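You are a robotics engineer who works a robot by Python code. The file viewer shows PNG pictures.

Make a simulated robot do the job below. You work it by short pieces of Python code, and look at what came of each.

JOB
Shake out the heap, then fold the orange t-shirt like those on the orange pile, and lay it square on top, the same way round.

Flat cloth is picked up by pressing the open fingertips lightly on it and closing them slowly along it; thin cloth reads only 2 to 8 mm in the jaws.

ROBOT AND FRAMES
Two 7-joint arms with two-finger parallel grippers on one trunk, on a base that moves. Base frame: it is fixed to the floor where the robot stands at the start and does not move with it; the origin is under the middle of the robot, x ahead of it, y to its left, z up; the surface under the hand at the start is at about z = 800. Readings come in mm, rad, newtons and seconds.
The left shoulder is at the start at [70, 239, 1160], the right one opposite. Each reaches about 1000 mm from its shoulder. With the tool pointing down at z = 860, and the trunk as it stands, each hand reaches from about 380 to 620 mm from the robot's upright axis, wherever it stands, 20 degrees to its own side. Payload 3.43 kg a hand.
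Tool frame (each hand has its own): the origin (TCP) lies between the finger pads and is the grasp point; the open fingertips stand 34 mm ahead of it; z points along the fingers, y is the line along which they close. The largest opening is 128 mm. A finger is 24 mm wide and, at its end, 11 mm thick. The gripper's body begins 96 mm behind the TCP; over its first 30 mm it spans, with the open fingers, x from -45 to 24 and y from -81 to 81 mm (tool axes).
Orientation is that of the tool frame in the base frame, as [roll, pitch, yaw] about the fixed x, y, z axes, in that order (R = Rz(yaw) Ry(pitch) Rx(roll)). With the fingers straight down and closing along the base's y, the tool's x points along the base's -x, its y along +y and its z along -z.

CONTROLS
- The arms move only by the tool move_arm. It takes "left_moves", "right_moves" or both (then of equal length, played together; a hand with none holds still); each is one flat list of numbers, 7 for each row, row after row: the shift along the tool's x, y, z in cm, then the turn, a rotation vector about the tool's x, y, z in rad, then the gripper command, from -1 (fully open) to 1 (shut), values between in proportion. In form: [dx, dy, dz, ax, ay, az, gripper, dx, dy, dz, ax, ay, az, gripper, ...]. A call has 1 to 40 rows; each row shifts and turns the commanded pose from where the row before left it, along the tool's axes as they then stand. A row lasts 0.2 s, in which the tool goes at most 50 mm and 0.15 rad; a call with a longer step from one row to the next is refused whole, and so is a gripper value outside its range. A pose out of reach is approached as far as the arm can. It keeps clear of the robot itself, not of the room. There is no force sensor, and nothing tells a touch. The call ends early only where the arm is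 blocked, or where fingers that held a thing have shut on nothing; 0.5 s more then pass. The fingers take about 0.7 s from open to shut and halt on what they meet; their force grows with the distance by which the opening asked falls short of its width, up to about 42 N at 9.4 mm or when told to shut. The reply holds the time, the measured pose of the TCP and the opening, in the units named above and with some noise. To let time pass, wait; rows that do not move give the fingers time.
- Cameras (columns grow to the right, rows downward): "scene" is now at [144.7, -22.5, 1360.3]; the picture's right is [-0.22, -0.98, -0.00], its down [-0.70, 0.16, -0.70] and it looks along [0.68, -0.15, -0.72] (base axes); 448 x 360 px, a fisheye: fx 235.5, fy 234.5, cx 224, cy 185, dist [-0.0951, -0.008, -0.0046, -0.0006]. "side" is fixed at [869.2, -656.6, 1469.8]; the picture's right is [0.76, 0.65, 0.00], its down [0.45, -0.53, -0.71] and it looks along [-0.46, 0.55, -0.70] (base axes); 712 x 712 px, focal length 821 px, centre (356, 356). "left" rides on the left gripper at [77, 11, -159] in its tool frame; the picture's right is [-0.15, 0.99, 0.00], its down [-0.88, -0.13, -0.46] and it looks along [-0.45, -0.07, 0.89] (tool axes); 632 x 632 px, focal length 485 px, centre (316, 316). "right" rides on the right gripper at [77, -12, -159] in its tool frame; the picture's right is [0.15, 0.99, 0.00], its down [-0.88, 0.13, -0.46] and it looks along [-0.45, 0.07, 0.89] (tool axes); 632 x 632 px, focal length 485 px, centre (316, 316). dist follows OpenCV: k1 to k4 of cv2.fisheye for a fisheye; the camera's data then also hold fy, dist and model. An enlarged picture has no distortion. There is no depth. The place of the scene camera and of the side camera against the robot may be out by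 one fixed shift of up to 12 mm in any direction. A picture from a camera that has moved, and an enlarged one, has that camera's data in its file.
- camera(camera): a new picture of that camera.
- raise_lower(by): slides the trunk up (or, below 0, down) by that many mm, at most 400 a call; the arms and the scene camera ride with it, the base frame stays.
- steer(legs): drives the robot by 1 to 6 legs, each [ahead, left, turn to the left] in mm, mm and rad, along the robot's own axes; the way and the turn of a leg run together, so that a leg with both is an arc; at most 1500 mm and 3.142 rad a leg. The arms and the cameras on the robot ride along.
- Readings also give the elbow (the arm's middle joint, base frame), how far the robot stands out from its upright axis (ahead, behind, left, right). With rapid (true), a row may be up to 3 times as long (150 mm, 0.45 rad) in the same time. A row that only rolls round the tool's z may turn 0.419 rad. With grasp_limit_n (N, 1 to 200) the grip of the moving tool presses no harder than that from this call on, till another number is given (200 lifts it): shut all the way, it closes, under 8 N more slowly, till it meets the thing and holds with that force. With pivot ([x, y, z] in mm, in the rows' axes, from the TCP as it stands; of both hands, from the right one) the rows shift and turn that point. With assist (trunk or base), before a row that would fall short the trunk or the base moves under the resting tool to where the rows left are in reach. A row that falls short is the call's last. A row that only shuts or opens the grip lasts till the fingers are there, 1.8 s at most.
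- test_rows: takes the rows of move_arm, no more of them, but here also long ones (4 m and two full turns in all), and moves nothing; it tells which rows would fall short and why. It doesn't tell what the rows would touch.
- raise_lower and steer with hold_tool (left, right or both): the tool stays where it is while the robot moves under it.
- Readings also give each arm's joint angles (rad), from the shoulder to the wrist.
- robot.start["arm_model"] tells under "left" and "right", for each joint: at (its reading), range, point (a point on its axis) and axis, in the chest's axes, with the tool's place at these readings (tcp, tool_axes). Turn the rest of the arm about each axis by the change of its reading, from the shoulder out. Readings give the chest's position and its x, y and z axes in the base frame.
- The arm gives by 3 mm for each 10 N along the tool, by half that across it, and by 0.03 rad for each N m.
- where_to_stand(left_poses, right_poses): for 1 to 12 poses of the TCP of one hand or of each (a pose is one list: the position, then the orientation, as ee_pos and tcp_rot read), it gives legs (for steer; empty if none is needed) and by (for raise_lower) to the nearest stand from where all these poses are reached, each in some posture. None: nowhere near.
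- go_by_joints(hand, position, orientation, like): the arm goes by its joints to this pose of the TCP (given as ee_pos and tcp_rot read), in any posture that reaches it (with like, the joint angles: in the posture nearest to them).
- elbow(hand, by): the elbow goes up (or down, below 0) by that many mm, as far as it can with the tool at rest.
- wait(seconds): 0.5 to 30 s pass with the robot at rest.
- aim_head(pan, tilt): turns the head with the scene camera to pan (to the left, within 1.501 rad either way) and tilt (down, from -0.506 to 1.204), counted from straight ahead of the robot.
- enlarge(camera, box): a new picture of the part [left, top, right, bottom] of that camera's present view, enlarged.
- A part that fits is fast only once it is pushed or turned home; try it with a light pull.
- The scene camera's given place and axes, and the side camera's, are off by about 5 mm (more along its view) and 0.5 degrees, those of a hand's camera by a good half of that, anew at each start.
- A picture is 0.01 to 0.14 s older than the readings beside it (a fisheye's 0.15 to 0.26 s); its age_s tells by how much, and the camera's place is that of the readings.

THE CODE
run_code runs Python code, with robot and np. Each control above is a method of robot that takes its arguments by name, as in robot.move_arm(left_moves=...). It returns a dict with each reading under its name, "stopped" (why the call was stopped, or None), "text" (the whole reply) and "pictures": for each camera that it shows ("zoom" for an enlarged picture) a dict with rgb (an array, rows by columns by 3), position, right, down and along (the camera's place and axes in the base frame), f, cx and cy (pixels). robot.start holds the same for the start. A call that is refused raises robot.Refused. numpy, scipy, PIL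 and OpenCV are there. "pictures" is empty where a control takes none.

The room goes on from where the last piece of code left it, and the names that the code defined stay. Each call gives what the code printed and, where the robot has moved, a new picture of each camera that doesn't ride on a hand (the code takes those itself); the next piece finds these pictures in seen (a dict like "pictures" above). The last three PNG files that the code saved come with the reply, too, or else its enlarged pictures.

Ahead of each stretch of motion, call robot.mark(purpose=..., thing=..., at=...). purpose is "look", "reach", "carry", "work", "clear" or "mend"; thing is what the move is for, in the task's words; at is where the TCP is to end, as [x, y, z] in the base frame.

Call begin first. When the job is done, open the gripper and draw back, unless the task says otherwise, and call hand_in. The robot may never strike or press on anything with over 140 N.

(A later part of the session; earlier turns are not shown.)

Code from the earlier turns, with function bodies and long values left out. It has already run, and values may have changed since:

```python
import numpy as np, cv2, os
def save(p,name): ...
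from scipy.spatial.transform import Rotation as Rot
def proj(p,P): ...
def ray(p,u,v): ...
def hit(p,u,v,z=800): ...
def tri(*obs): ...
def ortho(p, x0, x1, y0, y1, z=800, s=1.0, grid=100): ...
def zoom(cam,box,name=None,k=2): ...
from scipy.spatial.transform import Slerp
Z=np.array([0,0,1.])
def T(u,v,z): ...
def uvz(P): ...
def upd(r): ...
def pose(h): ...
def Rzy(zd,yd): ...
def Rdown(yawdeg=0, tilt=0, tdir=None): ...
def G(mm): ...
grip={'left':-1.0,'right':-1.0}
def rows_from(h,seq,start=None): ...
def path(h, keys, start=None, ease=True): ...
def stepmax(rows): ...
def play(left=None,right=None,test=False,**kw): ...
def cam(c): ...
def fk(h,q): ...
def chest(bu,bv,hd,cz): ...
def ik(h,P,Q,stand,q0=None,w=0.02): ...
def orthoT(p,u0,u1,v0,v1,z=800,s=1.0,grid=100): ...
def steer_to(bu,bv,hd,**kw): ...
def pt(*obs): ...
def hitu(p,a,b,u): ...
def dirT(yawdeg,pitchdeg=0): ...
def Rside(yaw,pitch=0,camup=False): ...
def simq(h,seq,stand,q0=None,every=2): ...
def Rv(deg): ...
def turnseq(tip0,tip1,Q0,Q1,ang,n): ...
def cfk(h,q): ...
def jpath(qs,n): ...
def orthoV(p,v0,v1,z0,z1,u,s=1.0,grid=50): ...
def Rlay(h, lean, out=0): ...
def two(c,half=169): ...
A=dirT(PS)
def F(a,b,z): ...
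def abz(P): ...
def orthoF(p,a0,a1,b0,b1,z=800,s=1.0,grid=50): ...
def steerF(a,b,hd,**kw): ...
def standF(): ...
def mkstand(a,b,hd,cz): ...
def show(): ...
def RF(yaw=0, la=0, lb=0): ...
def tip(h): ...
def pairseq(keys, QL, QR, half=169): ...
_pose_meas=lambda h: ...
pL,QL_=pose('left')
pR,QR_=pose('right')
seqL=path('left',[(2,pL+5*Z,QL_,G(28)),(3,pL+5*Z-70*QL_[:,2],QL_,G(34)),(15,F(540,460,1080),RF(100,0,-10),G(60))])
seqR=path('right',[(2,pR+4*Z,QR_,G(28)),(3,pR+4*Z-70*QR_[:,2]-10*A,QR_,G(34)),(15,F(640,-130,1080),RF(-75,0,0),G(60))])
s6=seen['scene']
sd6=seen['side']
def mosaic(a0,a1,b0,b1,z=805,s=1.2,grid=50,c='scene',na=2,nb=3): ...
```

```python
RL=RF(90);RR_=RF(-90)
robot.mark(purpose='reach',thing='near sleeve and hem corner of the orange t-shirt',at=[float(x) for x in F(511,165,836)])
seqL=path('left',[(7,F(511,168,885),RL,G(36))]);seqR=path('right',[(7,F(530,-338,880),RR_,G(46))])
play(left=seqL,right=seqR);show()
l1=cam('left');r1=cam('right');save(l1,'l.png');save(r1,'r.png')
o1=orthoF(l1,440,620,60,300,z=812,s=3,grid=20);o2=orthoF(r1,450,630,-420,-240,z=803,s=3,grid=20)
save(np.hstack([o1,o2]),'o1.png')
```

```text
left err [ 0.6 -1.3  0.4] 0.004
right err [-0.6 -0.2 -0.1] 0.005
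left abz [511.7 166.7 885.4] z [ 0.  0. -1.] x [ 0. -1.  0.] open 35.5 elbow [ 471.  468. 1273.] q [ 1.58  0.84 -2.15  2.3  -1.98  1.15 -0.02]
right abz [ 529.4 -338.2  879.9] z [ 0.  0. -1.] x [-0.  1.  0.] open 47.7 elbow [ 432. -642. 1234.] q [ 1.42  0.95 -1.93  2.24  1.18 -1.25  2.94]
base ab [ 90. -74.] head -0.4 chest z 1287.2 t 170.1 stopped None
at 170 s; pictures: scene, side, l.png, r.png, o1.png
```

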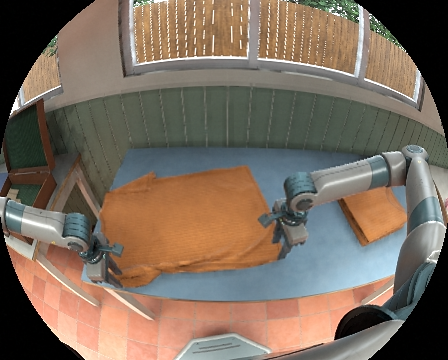

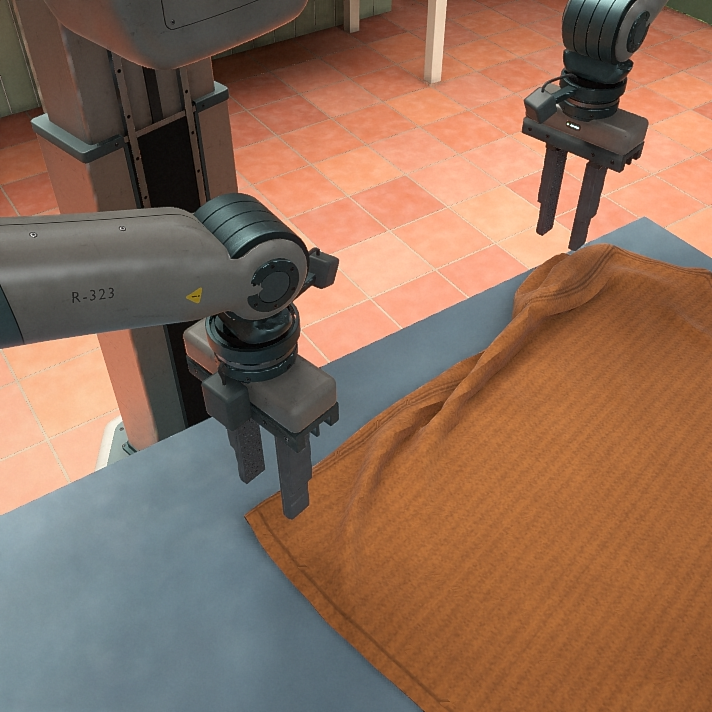

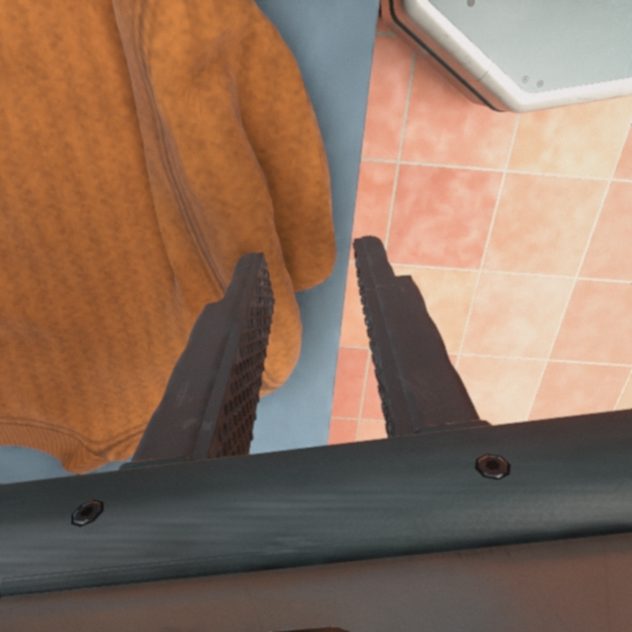

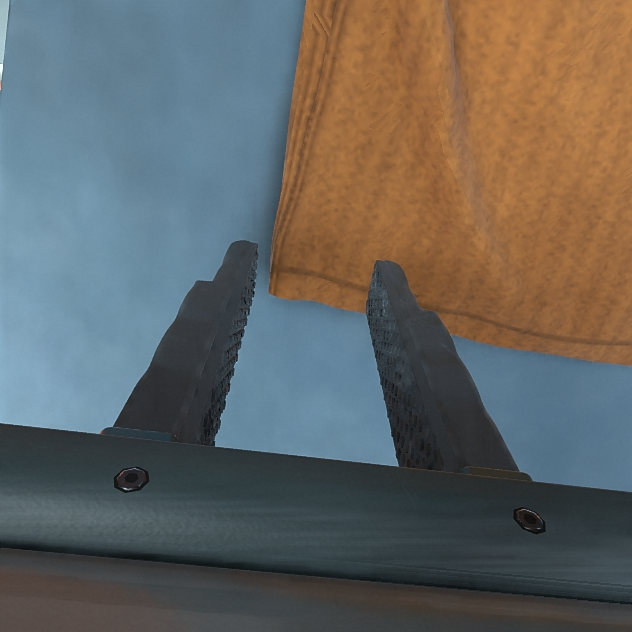

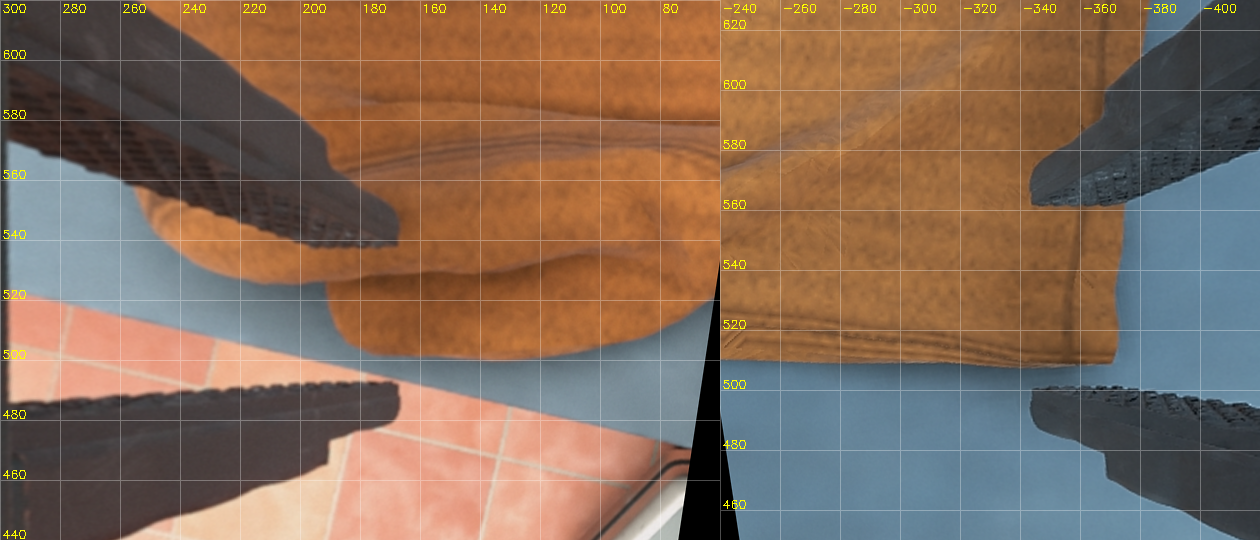

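```python
print('hem corner');X=tri((r1,268,293),(sd6 if False else cam('side'),246,517));print(abz(X[0]).round(0),X[1])
def tipseq(h,keys,off=34,start=None):
    # keys: (n, tip abz or None, R or None, grip or None); interpolates the fingertip point
    p,R=start if start is not None else pose(h)
    ks=[(n,None if P is None else F(*P),Q,g) for n,P,Q,g in keys]
    sq=path(h,ks,start=(p+off*R[:,2],R))
    return [(P-off*Q[:,2],Q,g) for P,Q,g in sq]
RR_=RF(-82)
kL=[(4,(506,160,804),RL,G(28)),(4,(508,160,804),RL,1),(5,(420,170,850),RF(90,-10),1),(6,(560,165,950),RF(90,-5),1),(6,(740,160,890),RF(90,-25),1),(4,(800,160,820),RF(90,-35),1)]
kR=[(4,(525,-350,800.5),RR_,G(46)),(4,(537,-350,800.5),RR_,1),(5,(537,-350,815),RR_,1),(6,(590,-350,852),RF(-82,-5),1),(6,(655,-350,840),RF(-82,-25),1),(4,(672,-350,818),RF(-82,-35),1)]
r=play(left=tipseq('left',kL),right=tipseq('right',kR),test=True)
```

```text
hem corner
[ 513. -361.  818.] [4.460080469260513, 4.460080469260435]
{'left_moves': (np.float64(37.3), np.float64(0.058)), 'right_moves': (np.float64(15.6), np.float64(0.058))}
left hand would fall short: row 27, 28, 29 (row 27: the arm is stretched; short by 7.0 mm and 0.017 rad; no clear posture reaches the last pose from here; it does with the base 100.0 mm ahead and 0.0 to the left and the trunk moved by -150.0; it does with the tool turned by [-0.017, -0.524, 0.0] rad about the base axes; with assist the robot looks for a place from which the rows are in reach)
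at 170 s; pictures: scene, side
```

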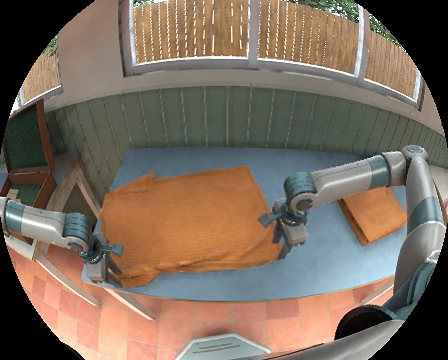

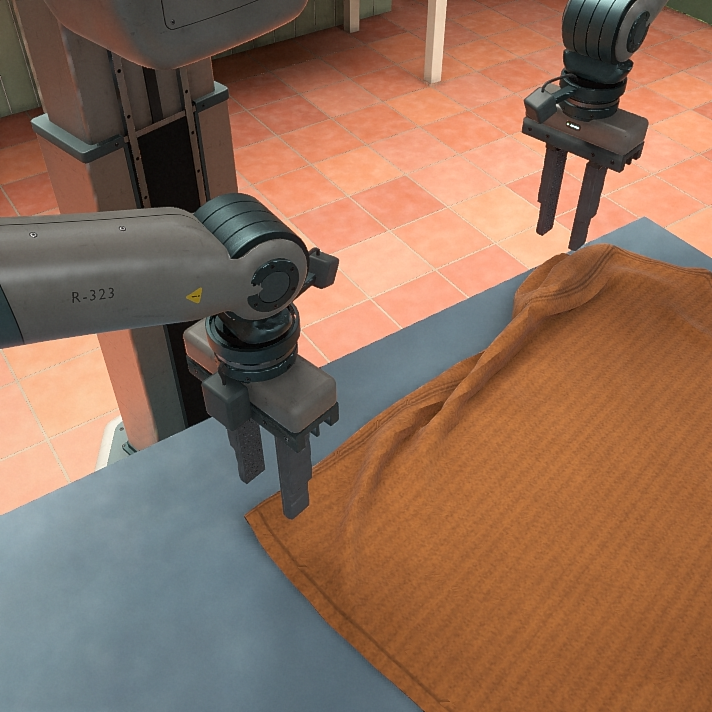

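```python
def closeseq(P0,P1,Q,w0,n=5,off=34):
    out=[]
    for i in range(1,n+1):
        s=i/n;P=F(*(np.array(P0)*(1-s)+np.array(P1)*s))-off*Q[:,2]
        out.append((P,Q,G(w0*(1-s)) if i<n else 1.0))
    return out+[out[-1]]*2
RR_=RF(-85)
seqL=tipseq('left',[(4,(506,160,804),RL,G(28))])+closeseq((506,160,804),(509,160,804),RL,28)
seqR=tipseq('right',[(4,(525,-348,800.5),RR_,G(46))])+closeseq((525,-348,800.5),(535,-348,800.5),RR_,46)
play(left=seqL,right=seqR);show()
l1=cam('left');r1=cam('right');save(l1,'l.png');save(r1,'r.png')
```

```text
left err [-0.5 -0.1  1.4] 0.008
right err [-0.5 -0.1  2. ] 0.002
left abz [508.5 159.8 839.4] z [-0.01  0.   -1.  ] x [ 0. -1. -0.] open 1.9 elbow [ 481.  454. 1239.] q [ 1.47  0.79 -2.16  2.23 -2.07  1.12  0.01]
right abz [ 534.5 -348.1  836.5] z [ 0.  0. -1.] x [-0.09  1.    0.  ] open 2.6 elbow [ 432. -638. 1217.] q [ 1.36  0.93 -1.98  2.15  1.11 -1.18  2.82]
base ab [ 90. -74.] head -0.4 chest z 1287.9 t 172.5 stopped None
at 173 s; pictures: scene, side, l.png, r.png
```

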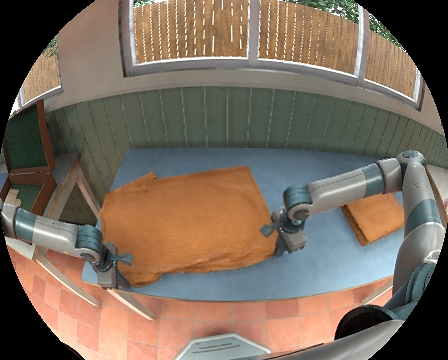

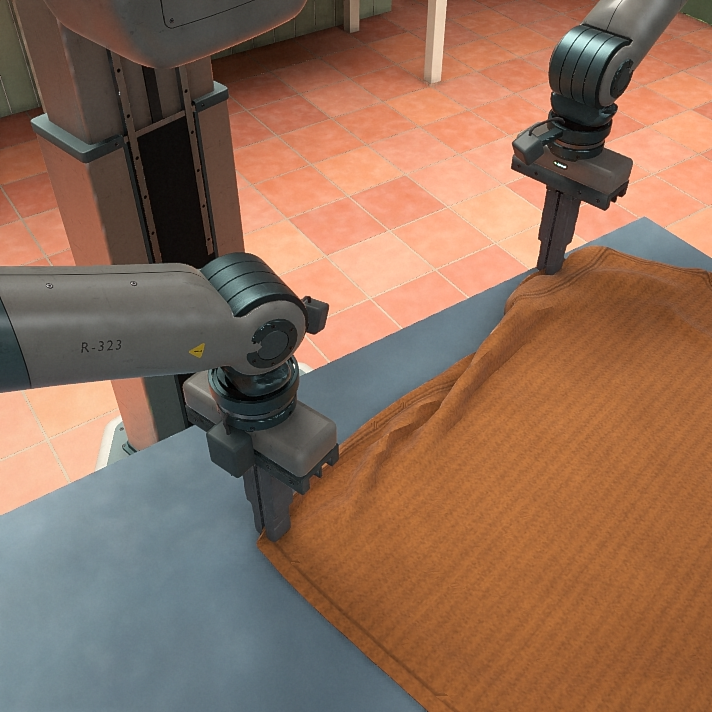

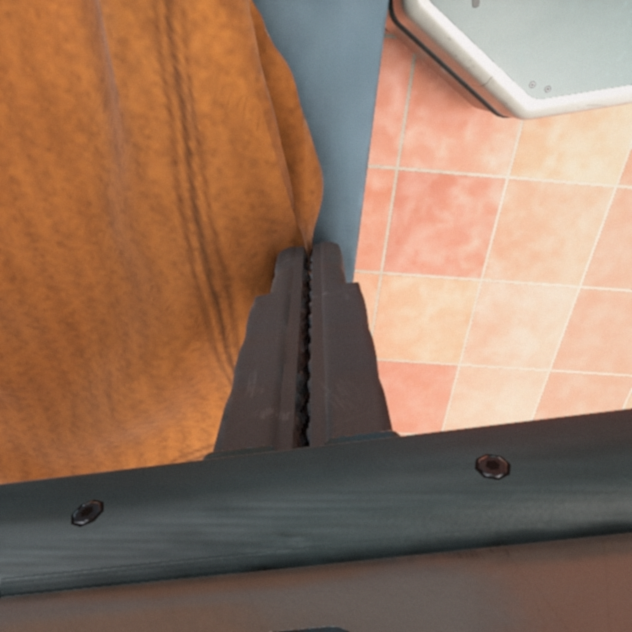

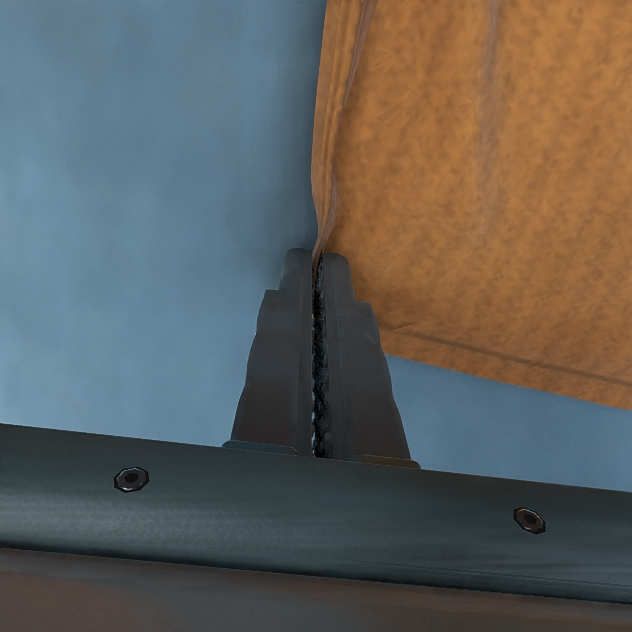

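```python
robot.mark(purpose='work',thing='draw out the near sleeve of the orange t-shirt',at=[float(x) for x in F(455,165,865)])
seqL=tipseq('left',[(2,(503,160,817),RL,1),(4,(455,165,832),RF(90,-8),1)])
seqR=tipseq('right',[(2,(535,-348,808),RR_,1),(4,(535,-348,812),RR_,1)])
play(left=seqL,right=seqR);show()
l1=cam('left');save(l1,'l.png')
pn=zoom('scene',[85,230,185,310],'z1.png',k=2)
pn2=zoom('side',[420,180,680,440],'z2.png',k=1.3)
```

```text
left err [ 1.2  0.2 -1.7] 0.003
right err [ 0.3 -0.6 -2.3] 0.007
left abz [460.9 165.3 864. ] z [-0.14 -0.   -0.99] x [-0. -1.  0.] open 1.9 elbow [ 471.  466. 1254.] q [ 1.52  0.83 -2.17  2.31 -1.92  1.14 -0.03]
right abz [ 535.4 -348.6  843.7] z [-0. -0. -1.] x [-0.08  1.    0.  ] open 2.6 elbow [ 430. -640. 1221.] q [ 1.37  0.94 -1.97  2.16  1.13 -1.18  2.83]
base ab [ 90. -74.] head -0.4 chest z 1288.9 t 174.2 stopped None
at 174 s; pictures: scene, side, l.png, z1.png, z2.png
```

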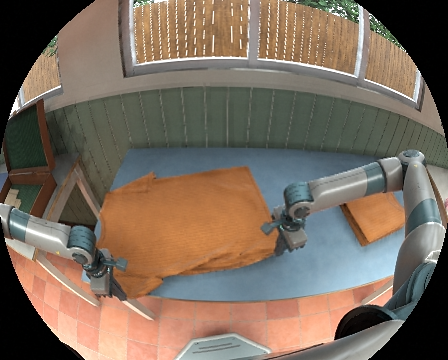

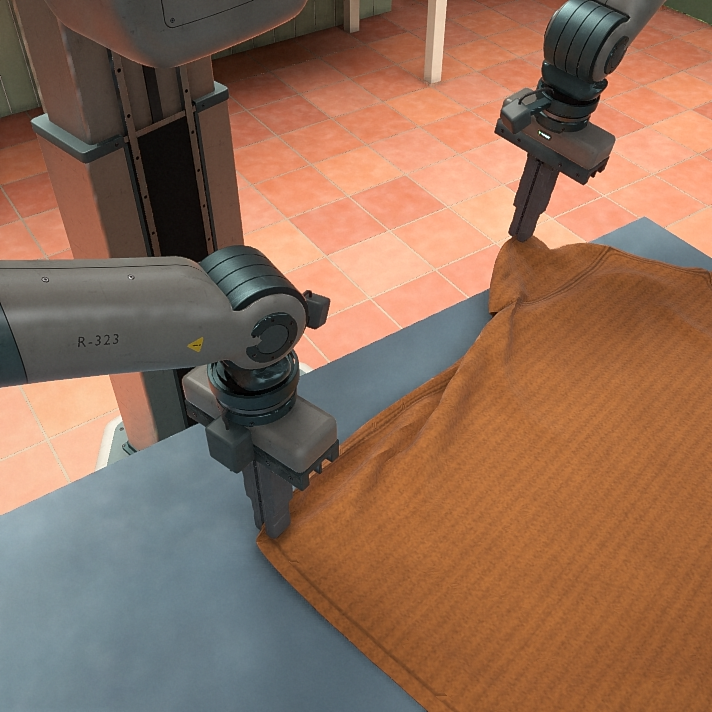

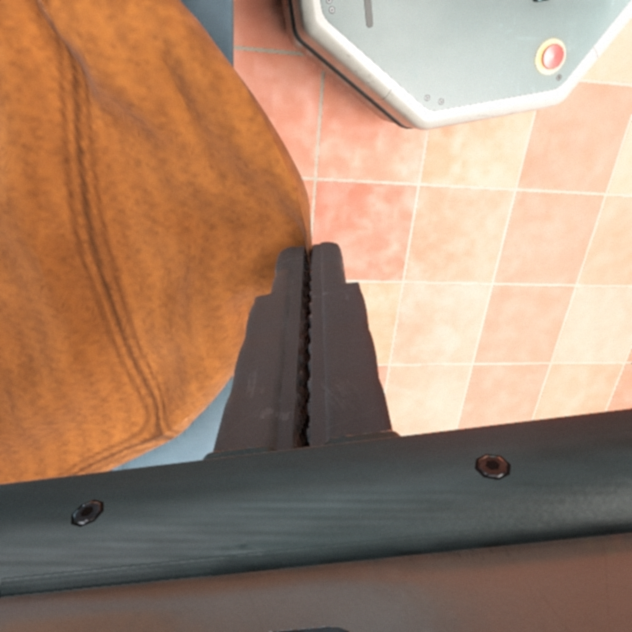

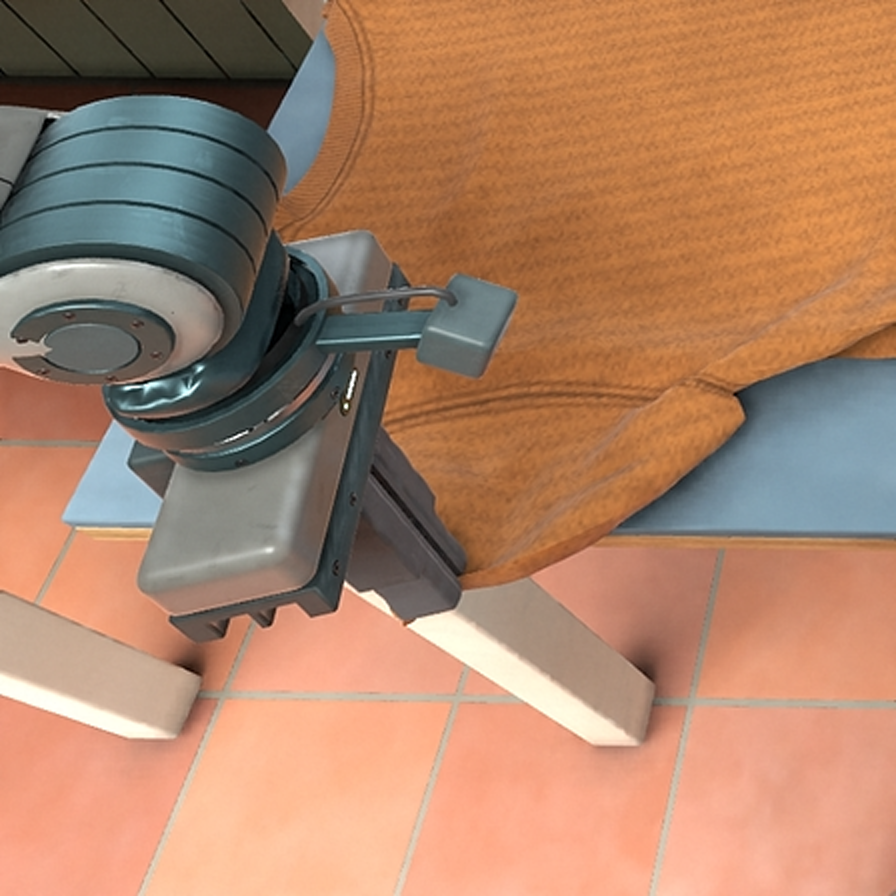

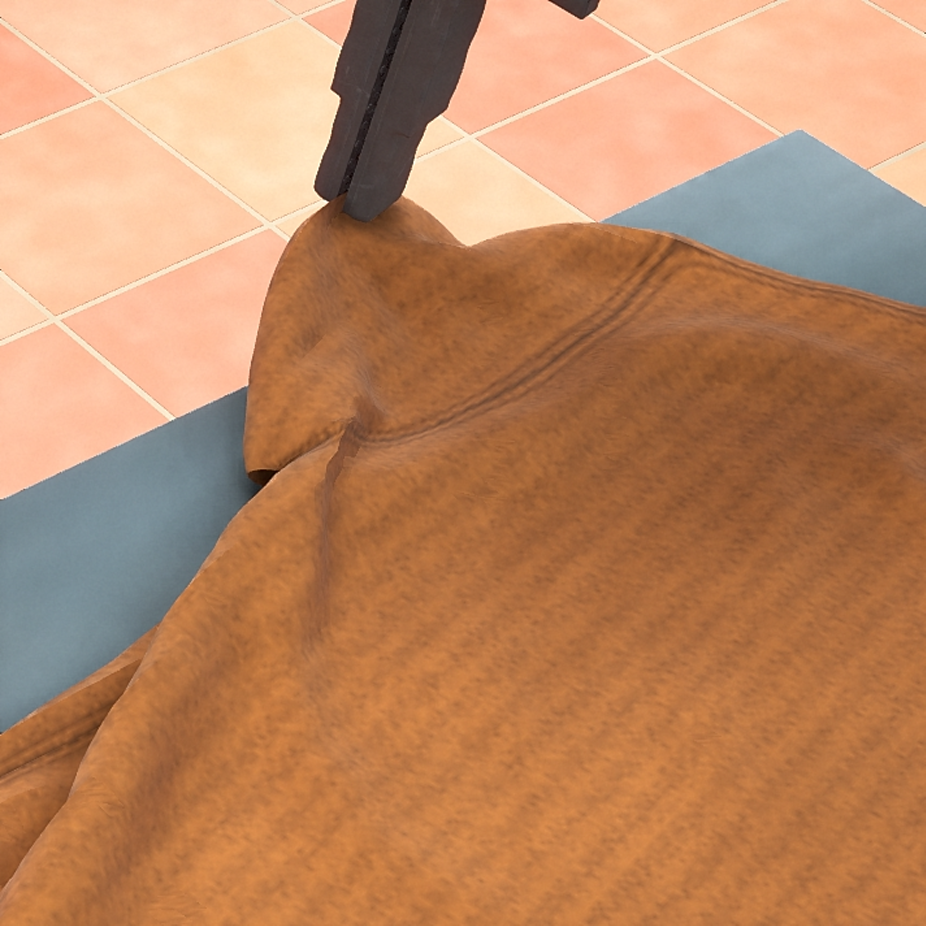

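```python
CMD={}
def pose(h):
    p,R=_pose_meas(h)
    if h in CMD and np.linalg.norm(CMD[h][0]-p)<12 and np.linalg.norm(Rot.from_matrix(CMD[h][1].T@R).as_rotvec())<0.06: return CMD[h]
    return p,R
_play0=play
def play(left=None,right=None,test=False,**kw):
    if test: return _play0(left,right,test=True)
    n=max(len(left or []),len(right or []));seqs={'left':left,'right':right}
    for i in range(0,n,40):
        args={h+'_moves':rows_from(h,s[i:i+40]) for h,s in seqs.items() if s}
        r=upd(robot.move_arm(**args,**kw))
        for h,s in seqs.items():
            if s: e=s[i:i+40][-1];grip[h]=e[2];CMD[h]=(np.array(e[0]),e[1])
        if r['stopped']: print('STOP',r['text']);CMD.clear();break
    for h,s in seqs.items():
        if s:
            p,R=_pose_meas(h);print(h,'err',abz(p-s[-1][0]).round(1),round(np.linalg.norm(Rot.from_matrix(R.T@s[-1][1]).as_rotvec()),3))
    return r
def arc(h,af,a1,b1,z1,hgt,lean1,yaw,n,lean0=0,off=34,lb=0,bmid=None):
    p,R=pose(h);t0=abz(p+off*R[:,2]);out=[]
    for i in range(1,n+1):
        s=i/n;s=0.6*s+0.4*(3*s*s-2*s**3);th=np.pi*s;w=(1-np.cos(th))/2
        a=t0[0]+(a1-t0[0])*w;z=t0[2]+(z1-t0[2])*w+hgt*np.sin(th);b=t0[1]+(b1-t0[1])*w
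        Qe=RF(yaw,lean1,lb);Q=Slerp([0,1],Rot.from_matrix([R,Qe]))(s).as_matrix()
        out.append((F(a,b,z)-off*Q[:,2],Q,1.0))
    return out
seqL=arc('left',610,756,165,824,100,-20,90,20);seqR=arc('right',610,674,-348,822,42,-32,-85,20)
r=play(left=seqL,right=seqR,test=True)
if 'every row is in reach' in r['text']:
    robot.mark(purpose='work',thing='fold the near side of the orange t-shirt',at=[float(x) for x in seqL[-1][0]])
    play(left=seqL,right=seqR);show()
    save(mosaic(440,1080,-430,370,s=1.4),'o1.png')
    l1=cam('left');r1=cam('right');save(l1,'l.png');save(r1,'r.png')
```

```text
{'left_moves': (np.float64(28.6), np.float64(0.013)), 'right_moves': (np.float64(14.2), np.float64(0.033))}
every row is in reach
left err [-0.3  0.2  0.2] 0.005
right err [-0.  -0.2  0.7] 0.005
left abz [767.6 165.  855.9] z [-0.34  0.   -0.94] x [-0. -1.  0.] open 1.9 elbow [ 566.  303. 1222.] q [ 1.44  0.39 -1.98  0.97 -1.22  1.42 -1.06]
right abz [ 692.  -348.   850.8] z [-0.53  0.   -0.85] x [-0.07  1.    0.05] open 2.6 elbow [ 541. -493. 1197.] q [ 1.36  0.51 -1.86  1.09  1.88 -1.61  2.03]
base ab [ 90. -74.] head -0.4 chest z 1288.1 t 179.0 stopped None
at 180 s; pictures: scene, side, o1.png, l.png, r.png
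```

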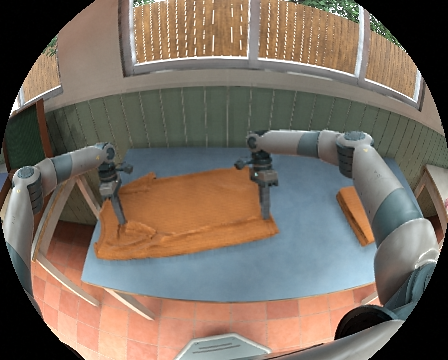

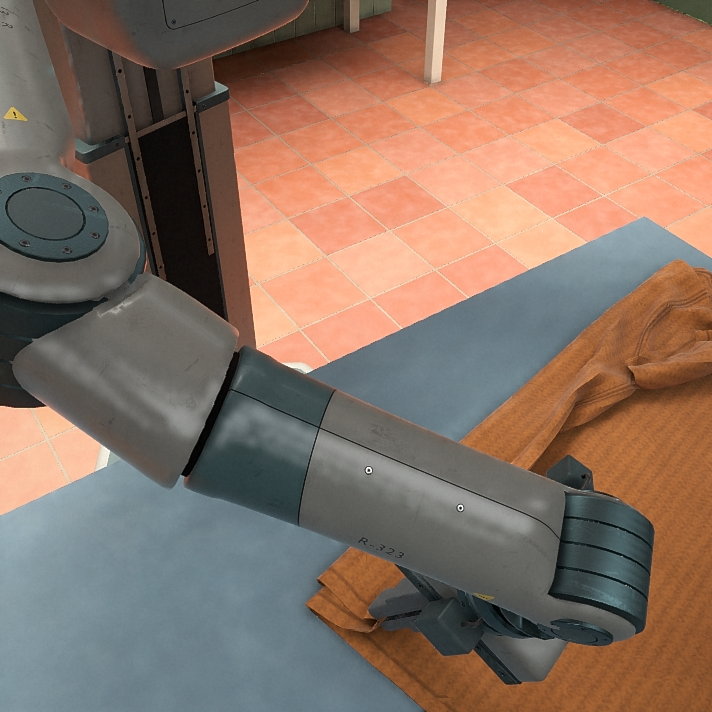

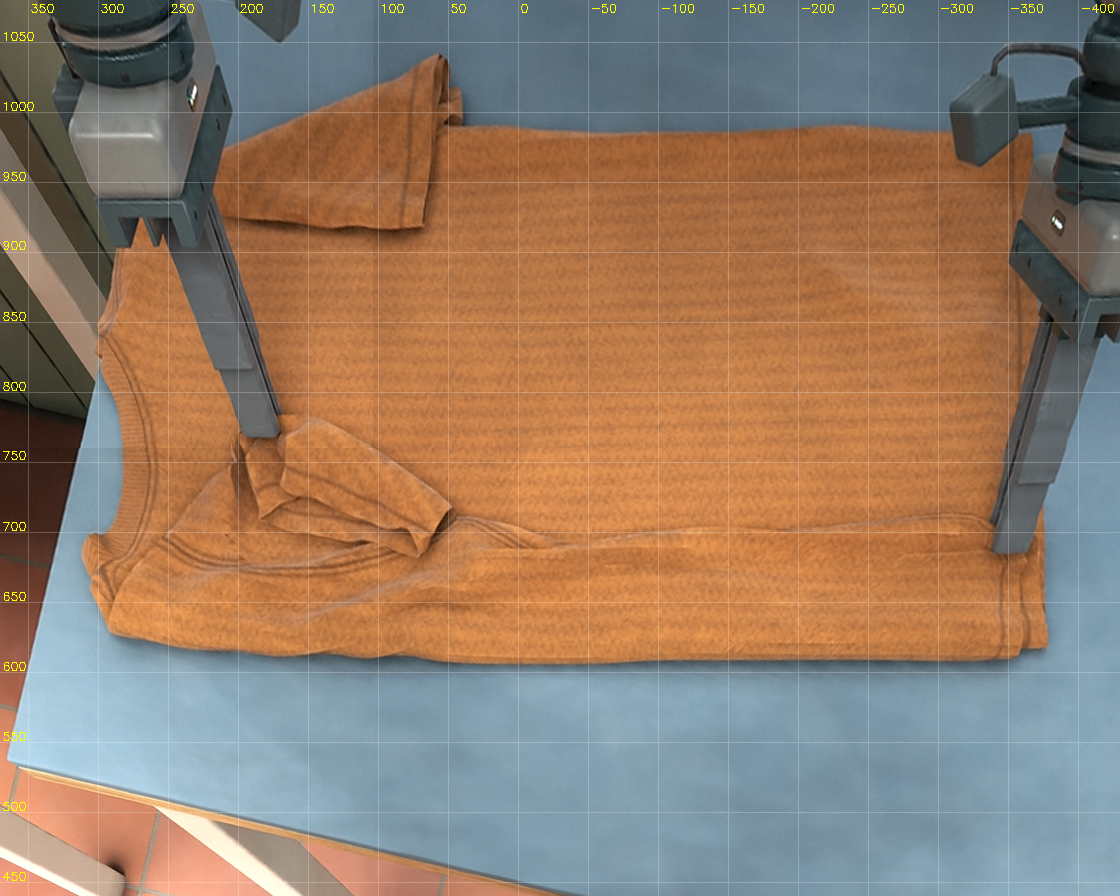

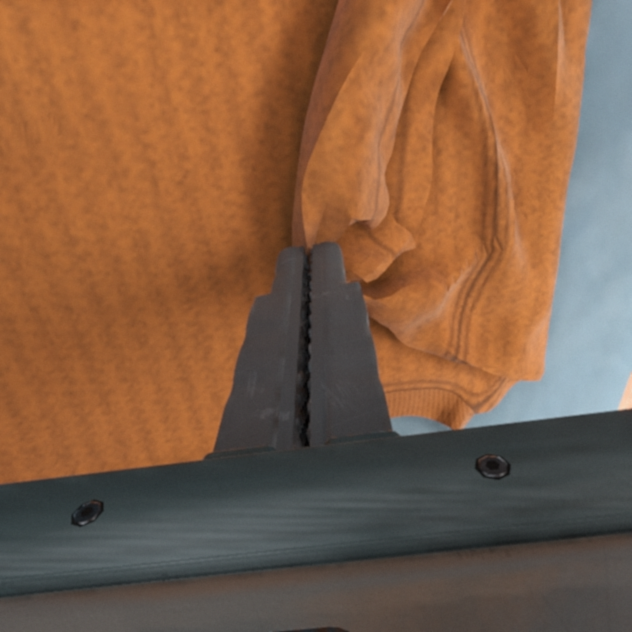

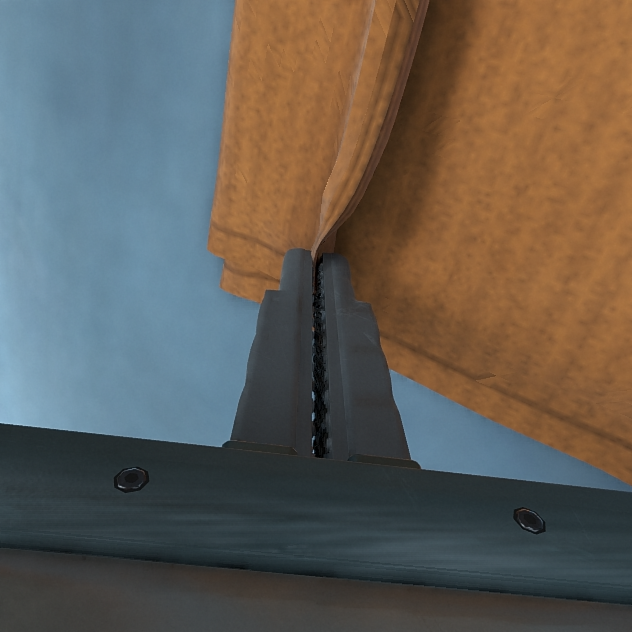

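```python
QLr=RF(90,-20);QRr=RF(-85,-32)
seqL=tipseq('left',[(2,(768,165,822),QLr,1),(2,(770,165,824),QLr,G(26)),(4,(795,165,890),RF(90,-10),G(34))])
seqR=tipseq('right',[(2,(688,-351,820),QRr,1),(2,(690,-351,822),QRr,G(26)),(4,(735,-351,885),RF(-85,-15),G(40))])
r=play(left=seqL,right=seqR,test=True)
if 'every row is in reach' in r['text']:
    play(left=seqL[:2],right=seqR[:2])
    robot.mark(purpose='clear',thing='near flap of the orange t-shirt',at=[float(x) for x in seqL[-1][0]])
    play(left=seqL[2:],right=seqR[2:]);show()
    save(mosaic(540,1080,-430,370,s=1.4),'o1.png')
    l1=cam('left');save(l1,'l.png')
    pn=zoom('scene',[95,195,175,265],'z1.png',k=2)
```

```text
{'left_moves': (np.float64(22.9), np.float64(0.044)), 'right_moves': (np.float64(24.8), np.float64(0.074))}
every row is in reach
left err [-0.2  0.4  0.9] 0.007
right err [-0.2  0.3  0.5] 0.005
left err [ 0.1  0.2 -0.1] 0.0
right err [ 1.1  0.8 -0.3] 0.006
left abz [800.9 165.  923.5] z [-0.17 -0.   -0.98] x [-0. -1.  0.] open 33.9 elbow [ 563.  327. 1278.] q [ 1.57  0.45 -1.99  1.12 -1.28  1.33 -0.97]
right abz [ 743.8 -351.   917.8] z [-0.26 -0.   -0.97] x [-0.08  1.    0.02] open 39.5 elbow [ 532. -527. 1254.] q [ 1.49  0.6  -1.84  1.28  1.76 -1.46  2.14]
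base ab [ 90. -74.] head -0.4 chest z 1290.4 t 182.9 stopped None
at 183 s; pictures: scene, side, o1.png, l.png, z1.png
```

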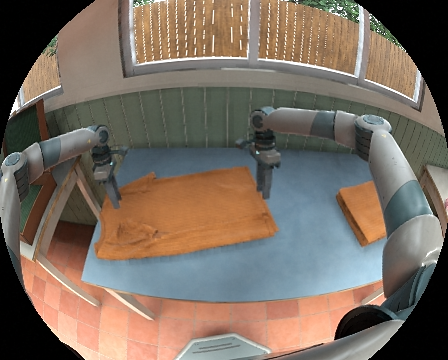

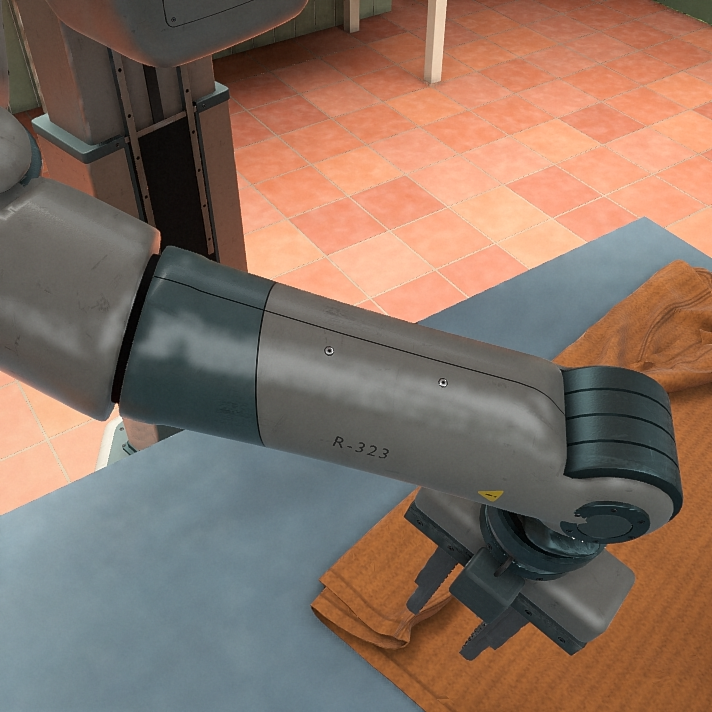

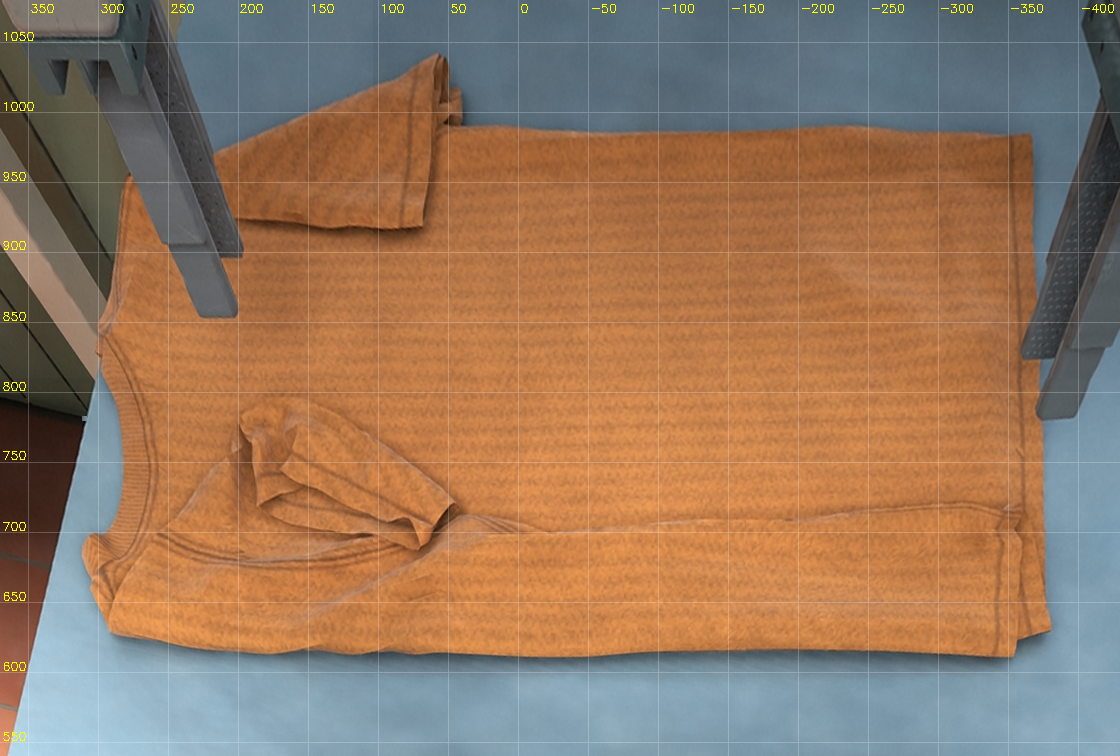

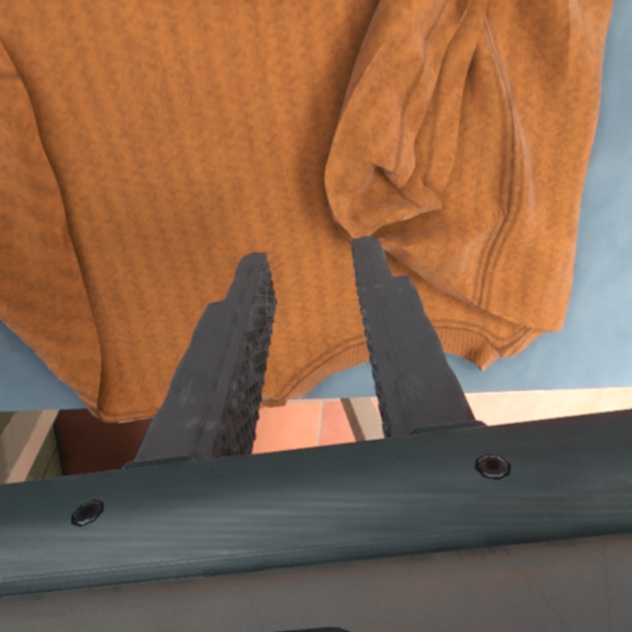

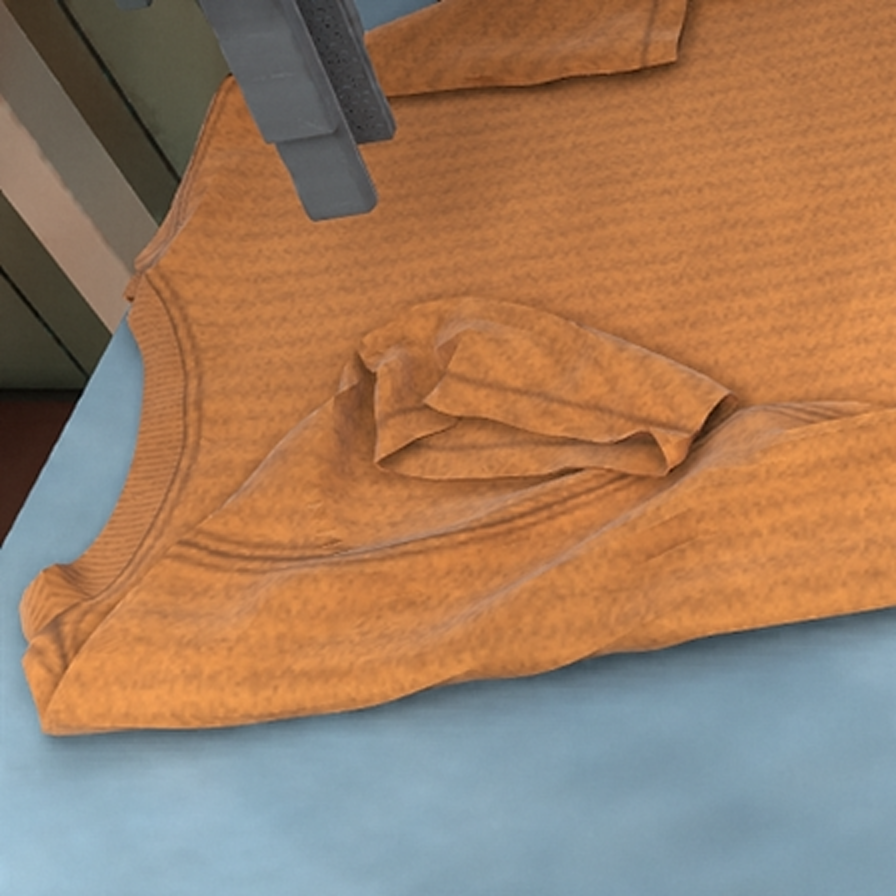

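```python
def fix(p):
    q=dict(p);q['position']=p['position']+F(-7,-9,0);return q
def ptF(*obs):
    X,e=tri(*obs);print('abz',abz(X).round(0),np.round(e,1));return abz(X)
lz=zoom('left',[300,0,540,240],'z1.png',k=1.4)
ptF((fix(pn),380/2,467/2),(l1,440,207))
ptF((fix(pn),425/2,402/2),(l1,400,187))
ptF((fix(pn),48/2,733/2),(l1,560,331))
ptF((fix(pn),178/2,548/2),(l1,478,308))
save(orthoF(l1,580,960,60,320,z=820,s=2.6,grid=20),'o1.png')
```

```text
abz [705. 172. 810.] [0.1 0.1]
abz [730. 156. 814.] [0.6 0.6]
abz [619. 279. 809.] [0.3 0.3]
abz [683. 243. 814.] [0.1 0.1]
at 183 s; pictures: z1.png, o1.png
```

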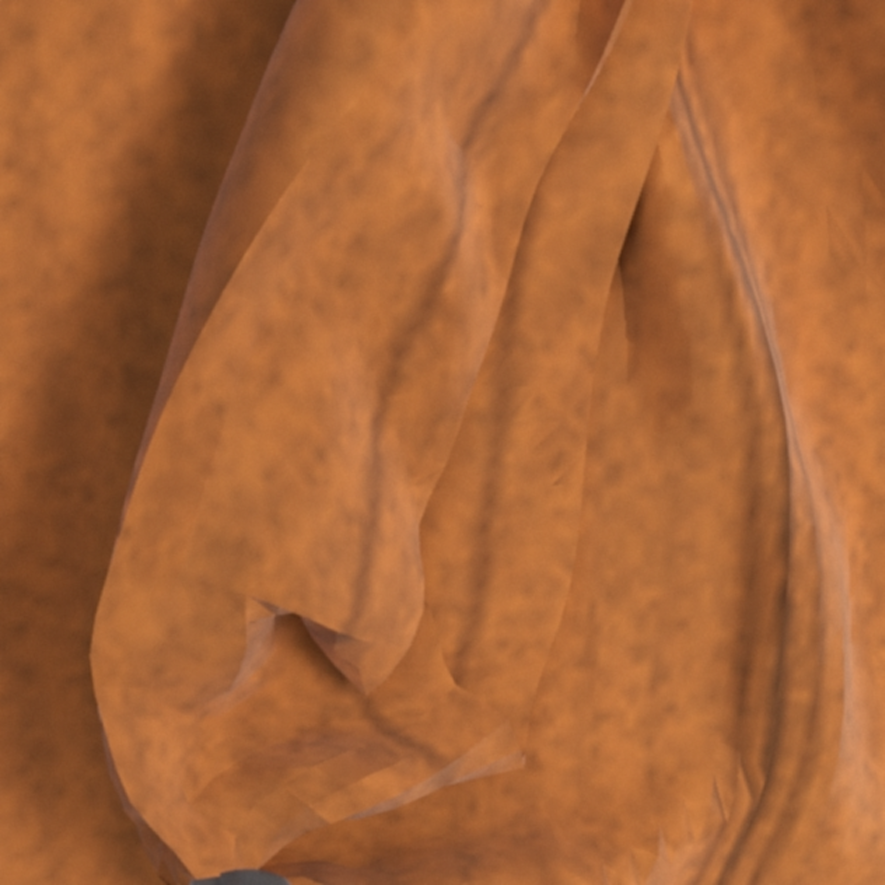

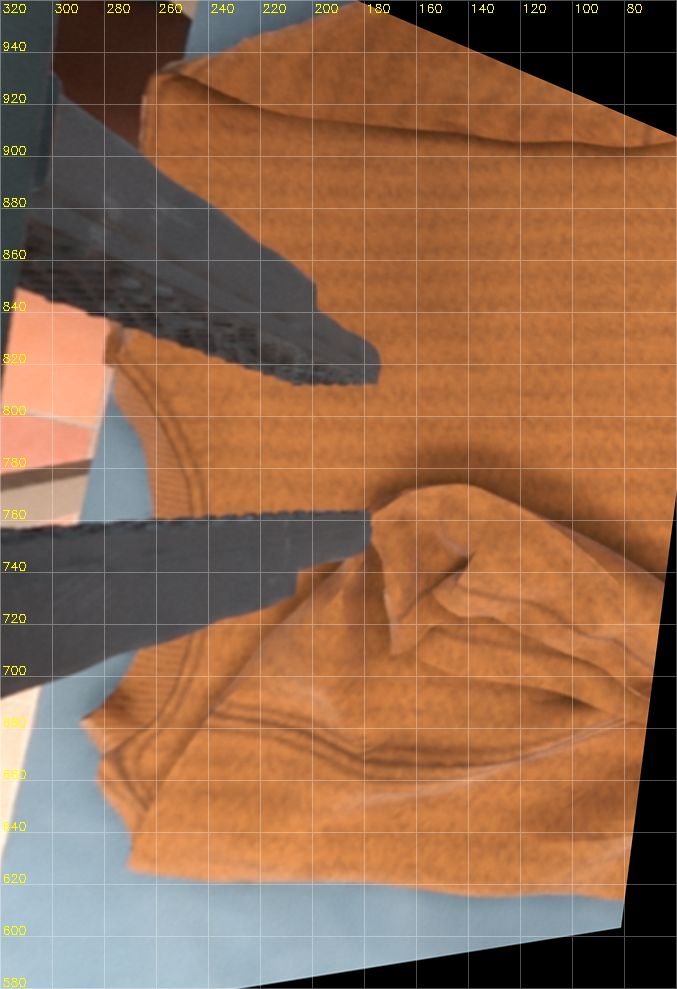

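```python
robot.mark(purpose='reach',thing='turned-back cuff of the near sleeve',at=[float(x) for x in F(716,150,843)])
seqL=tipseq('left',[(5,(712,150,848),RF(90,4),G(38))])
play(left=seqL);show()
l2=cam('left');save(l2,'l.png')
lz2=zoom('left',[200,100,440,340],'z1.png',k=1.4)
save(orthoF(l2,620,820,60,260,z=812,s=4,grid=20),'o1.png')
```

```text
left err [-0.6  0.1  0.2] 0.006
left abz [709.6 150.  881.9] z [ 0.07 -0.   -1.  ] x [-0. -1.  0.] open 37.0 elbow [ 526.  399. 1286.] q [ 1.6   0.64 -2.1   1.73 -1.71  1.03 -0.42]
right abz [ 743.8 -351.   917.8] z [-0.26 -0.   -0.97] x [-0.08  1.    0.02] open 39.5 elbow [ 532. -526. 1253.] q [ 1.49  0.6  -1.84  1.28  1.76 -1.46  2.13]
base ab [ 90. -74.] head -0.4 chest z 1290.4 t 184.6 stopped None
at 185 s; pictures: scene, side, l.png, z1.png, o1.png
```

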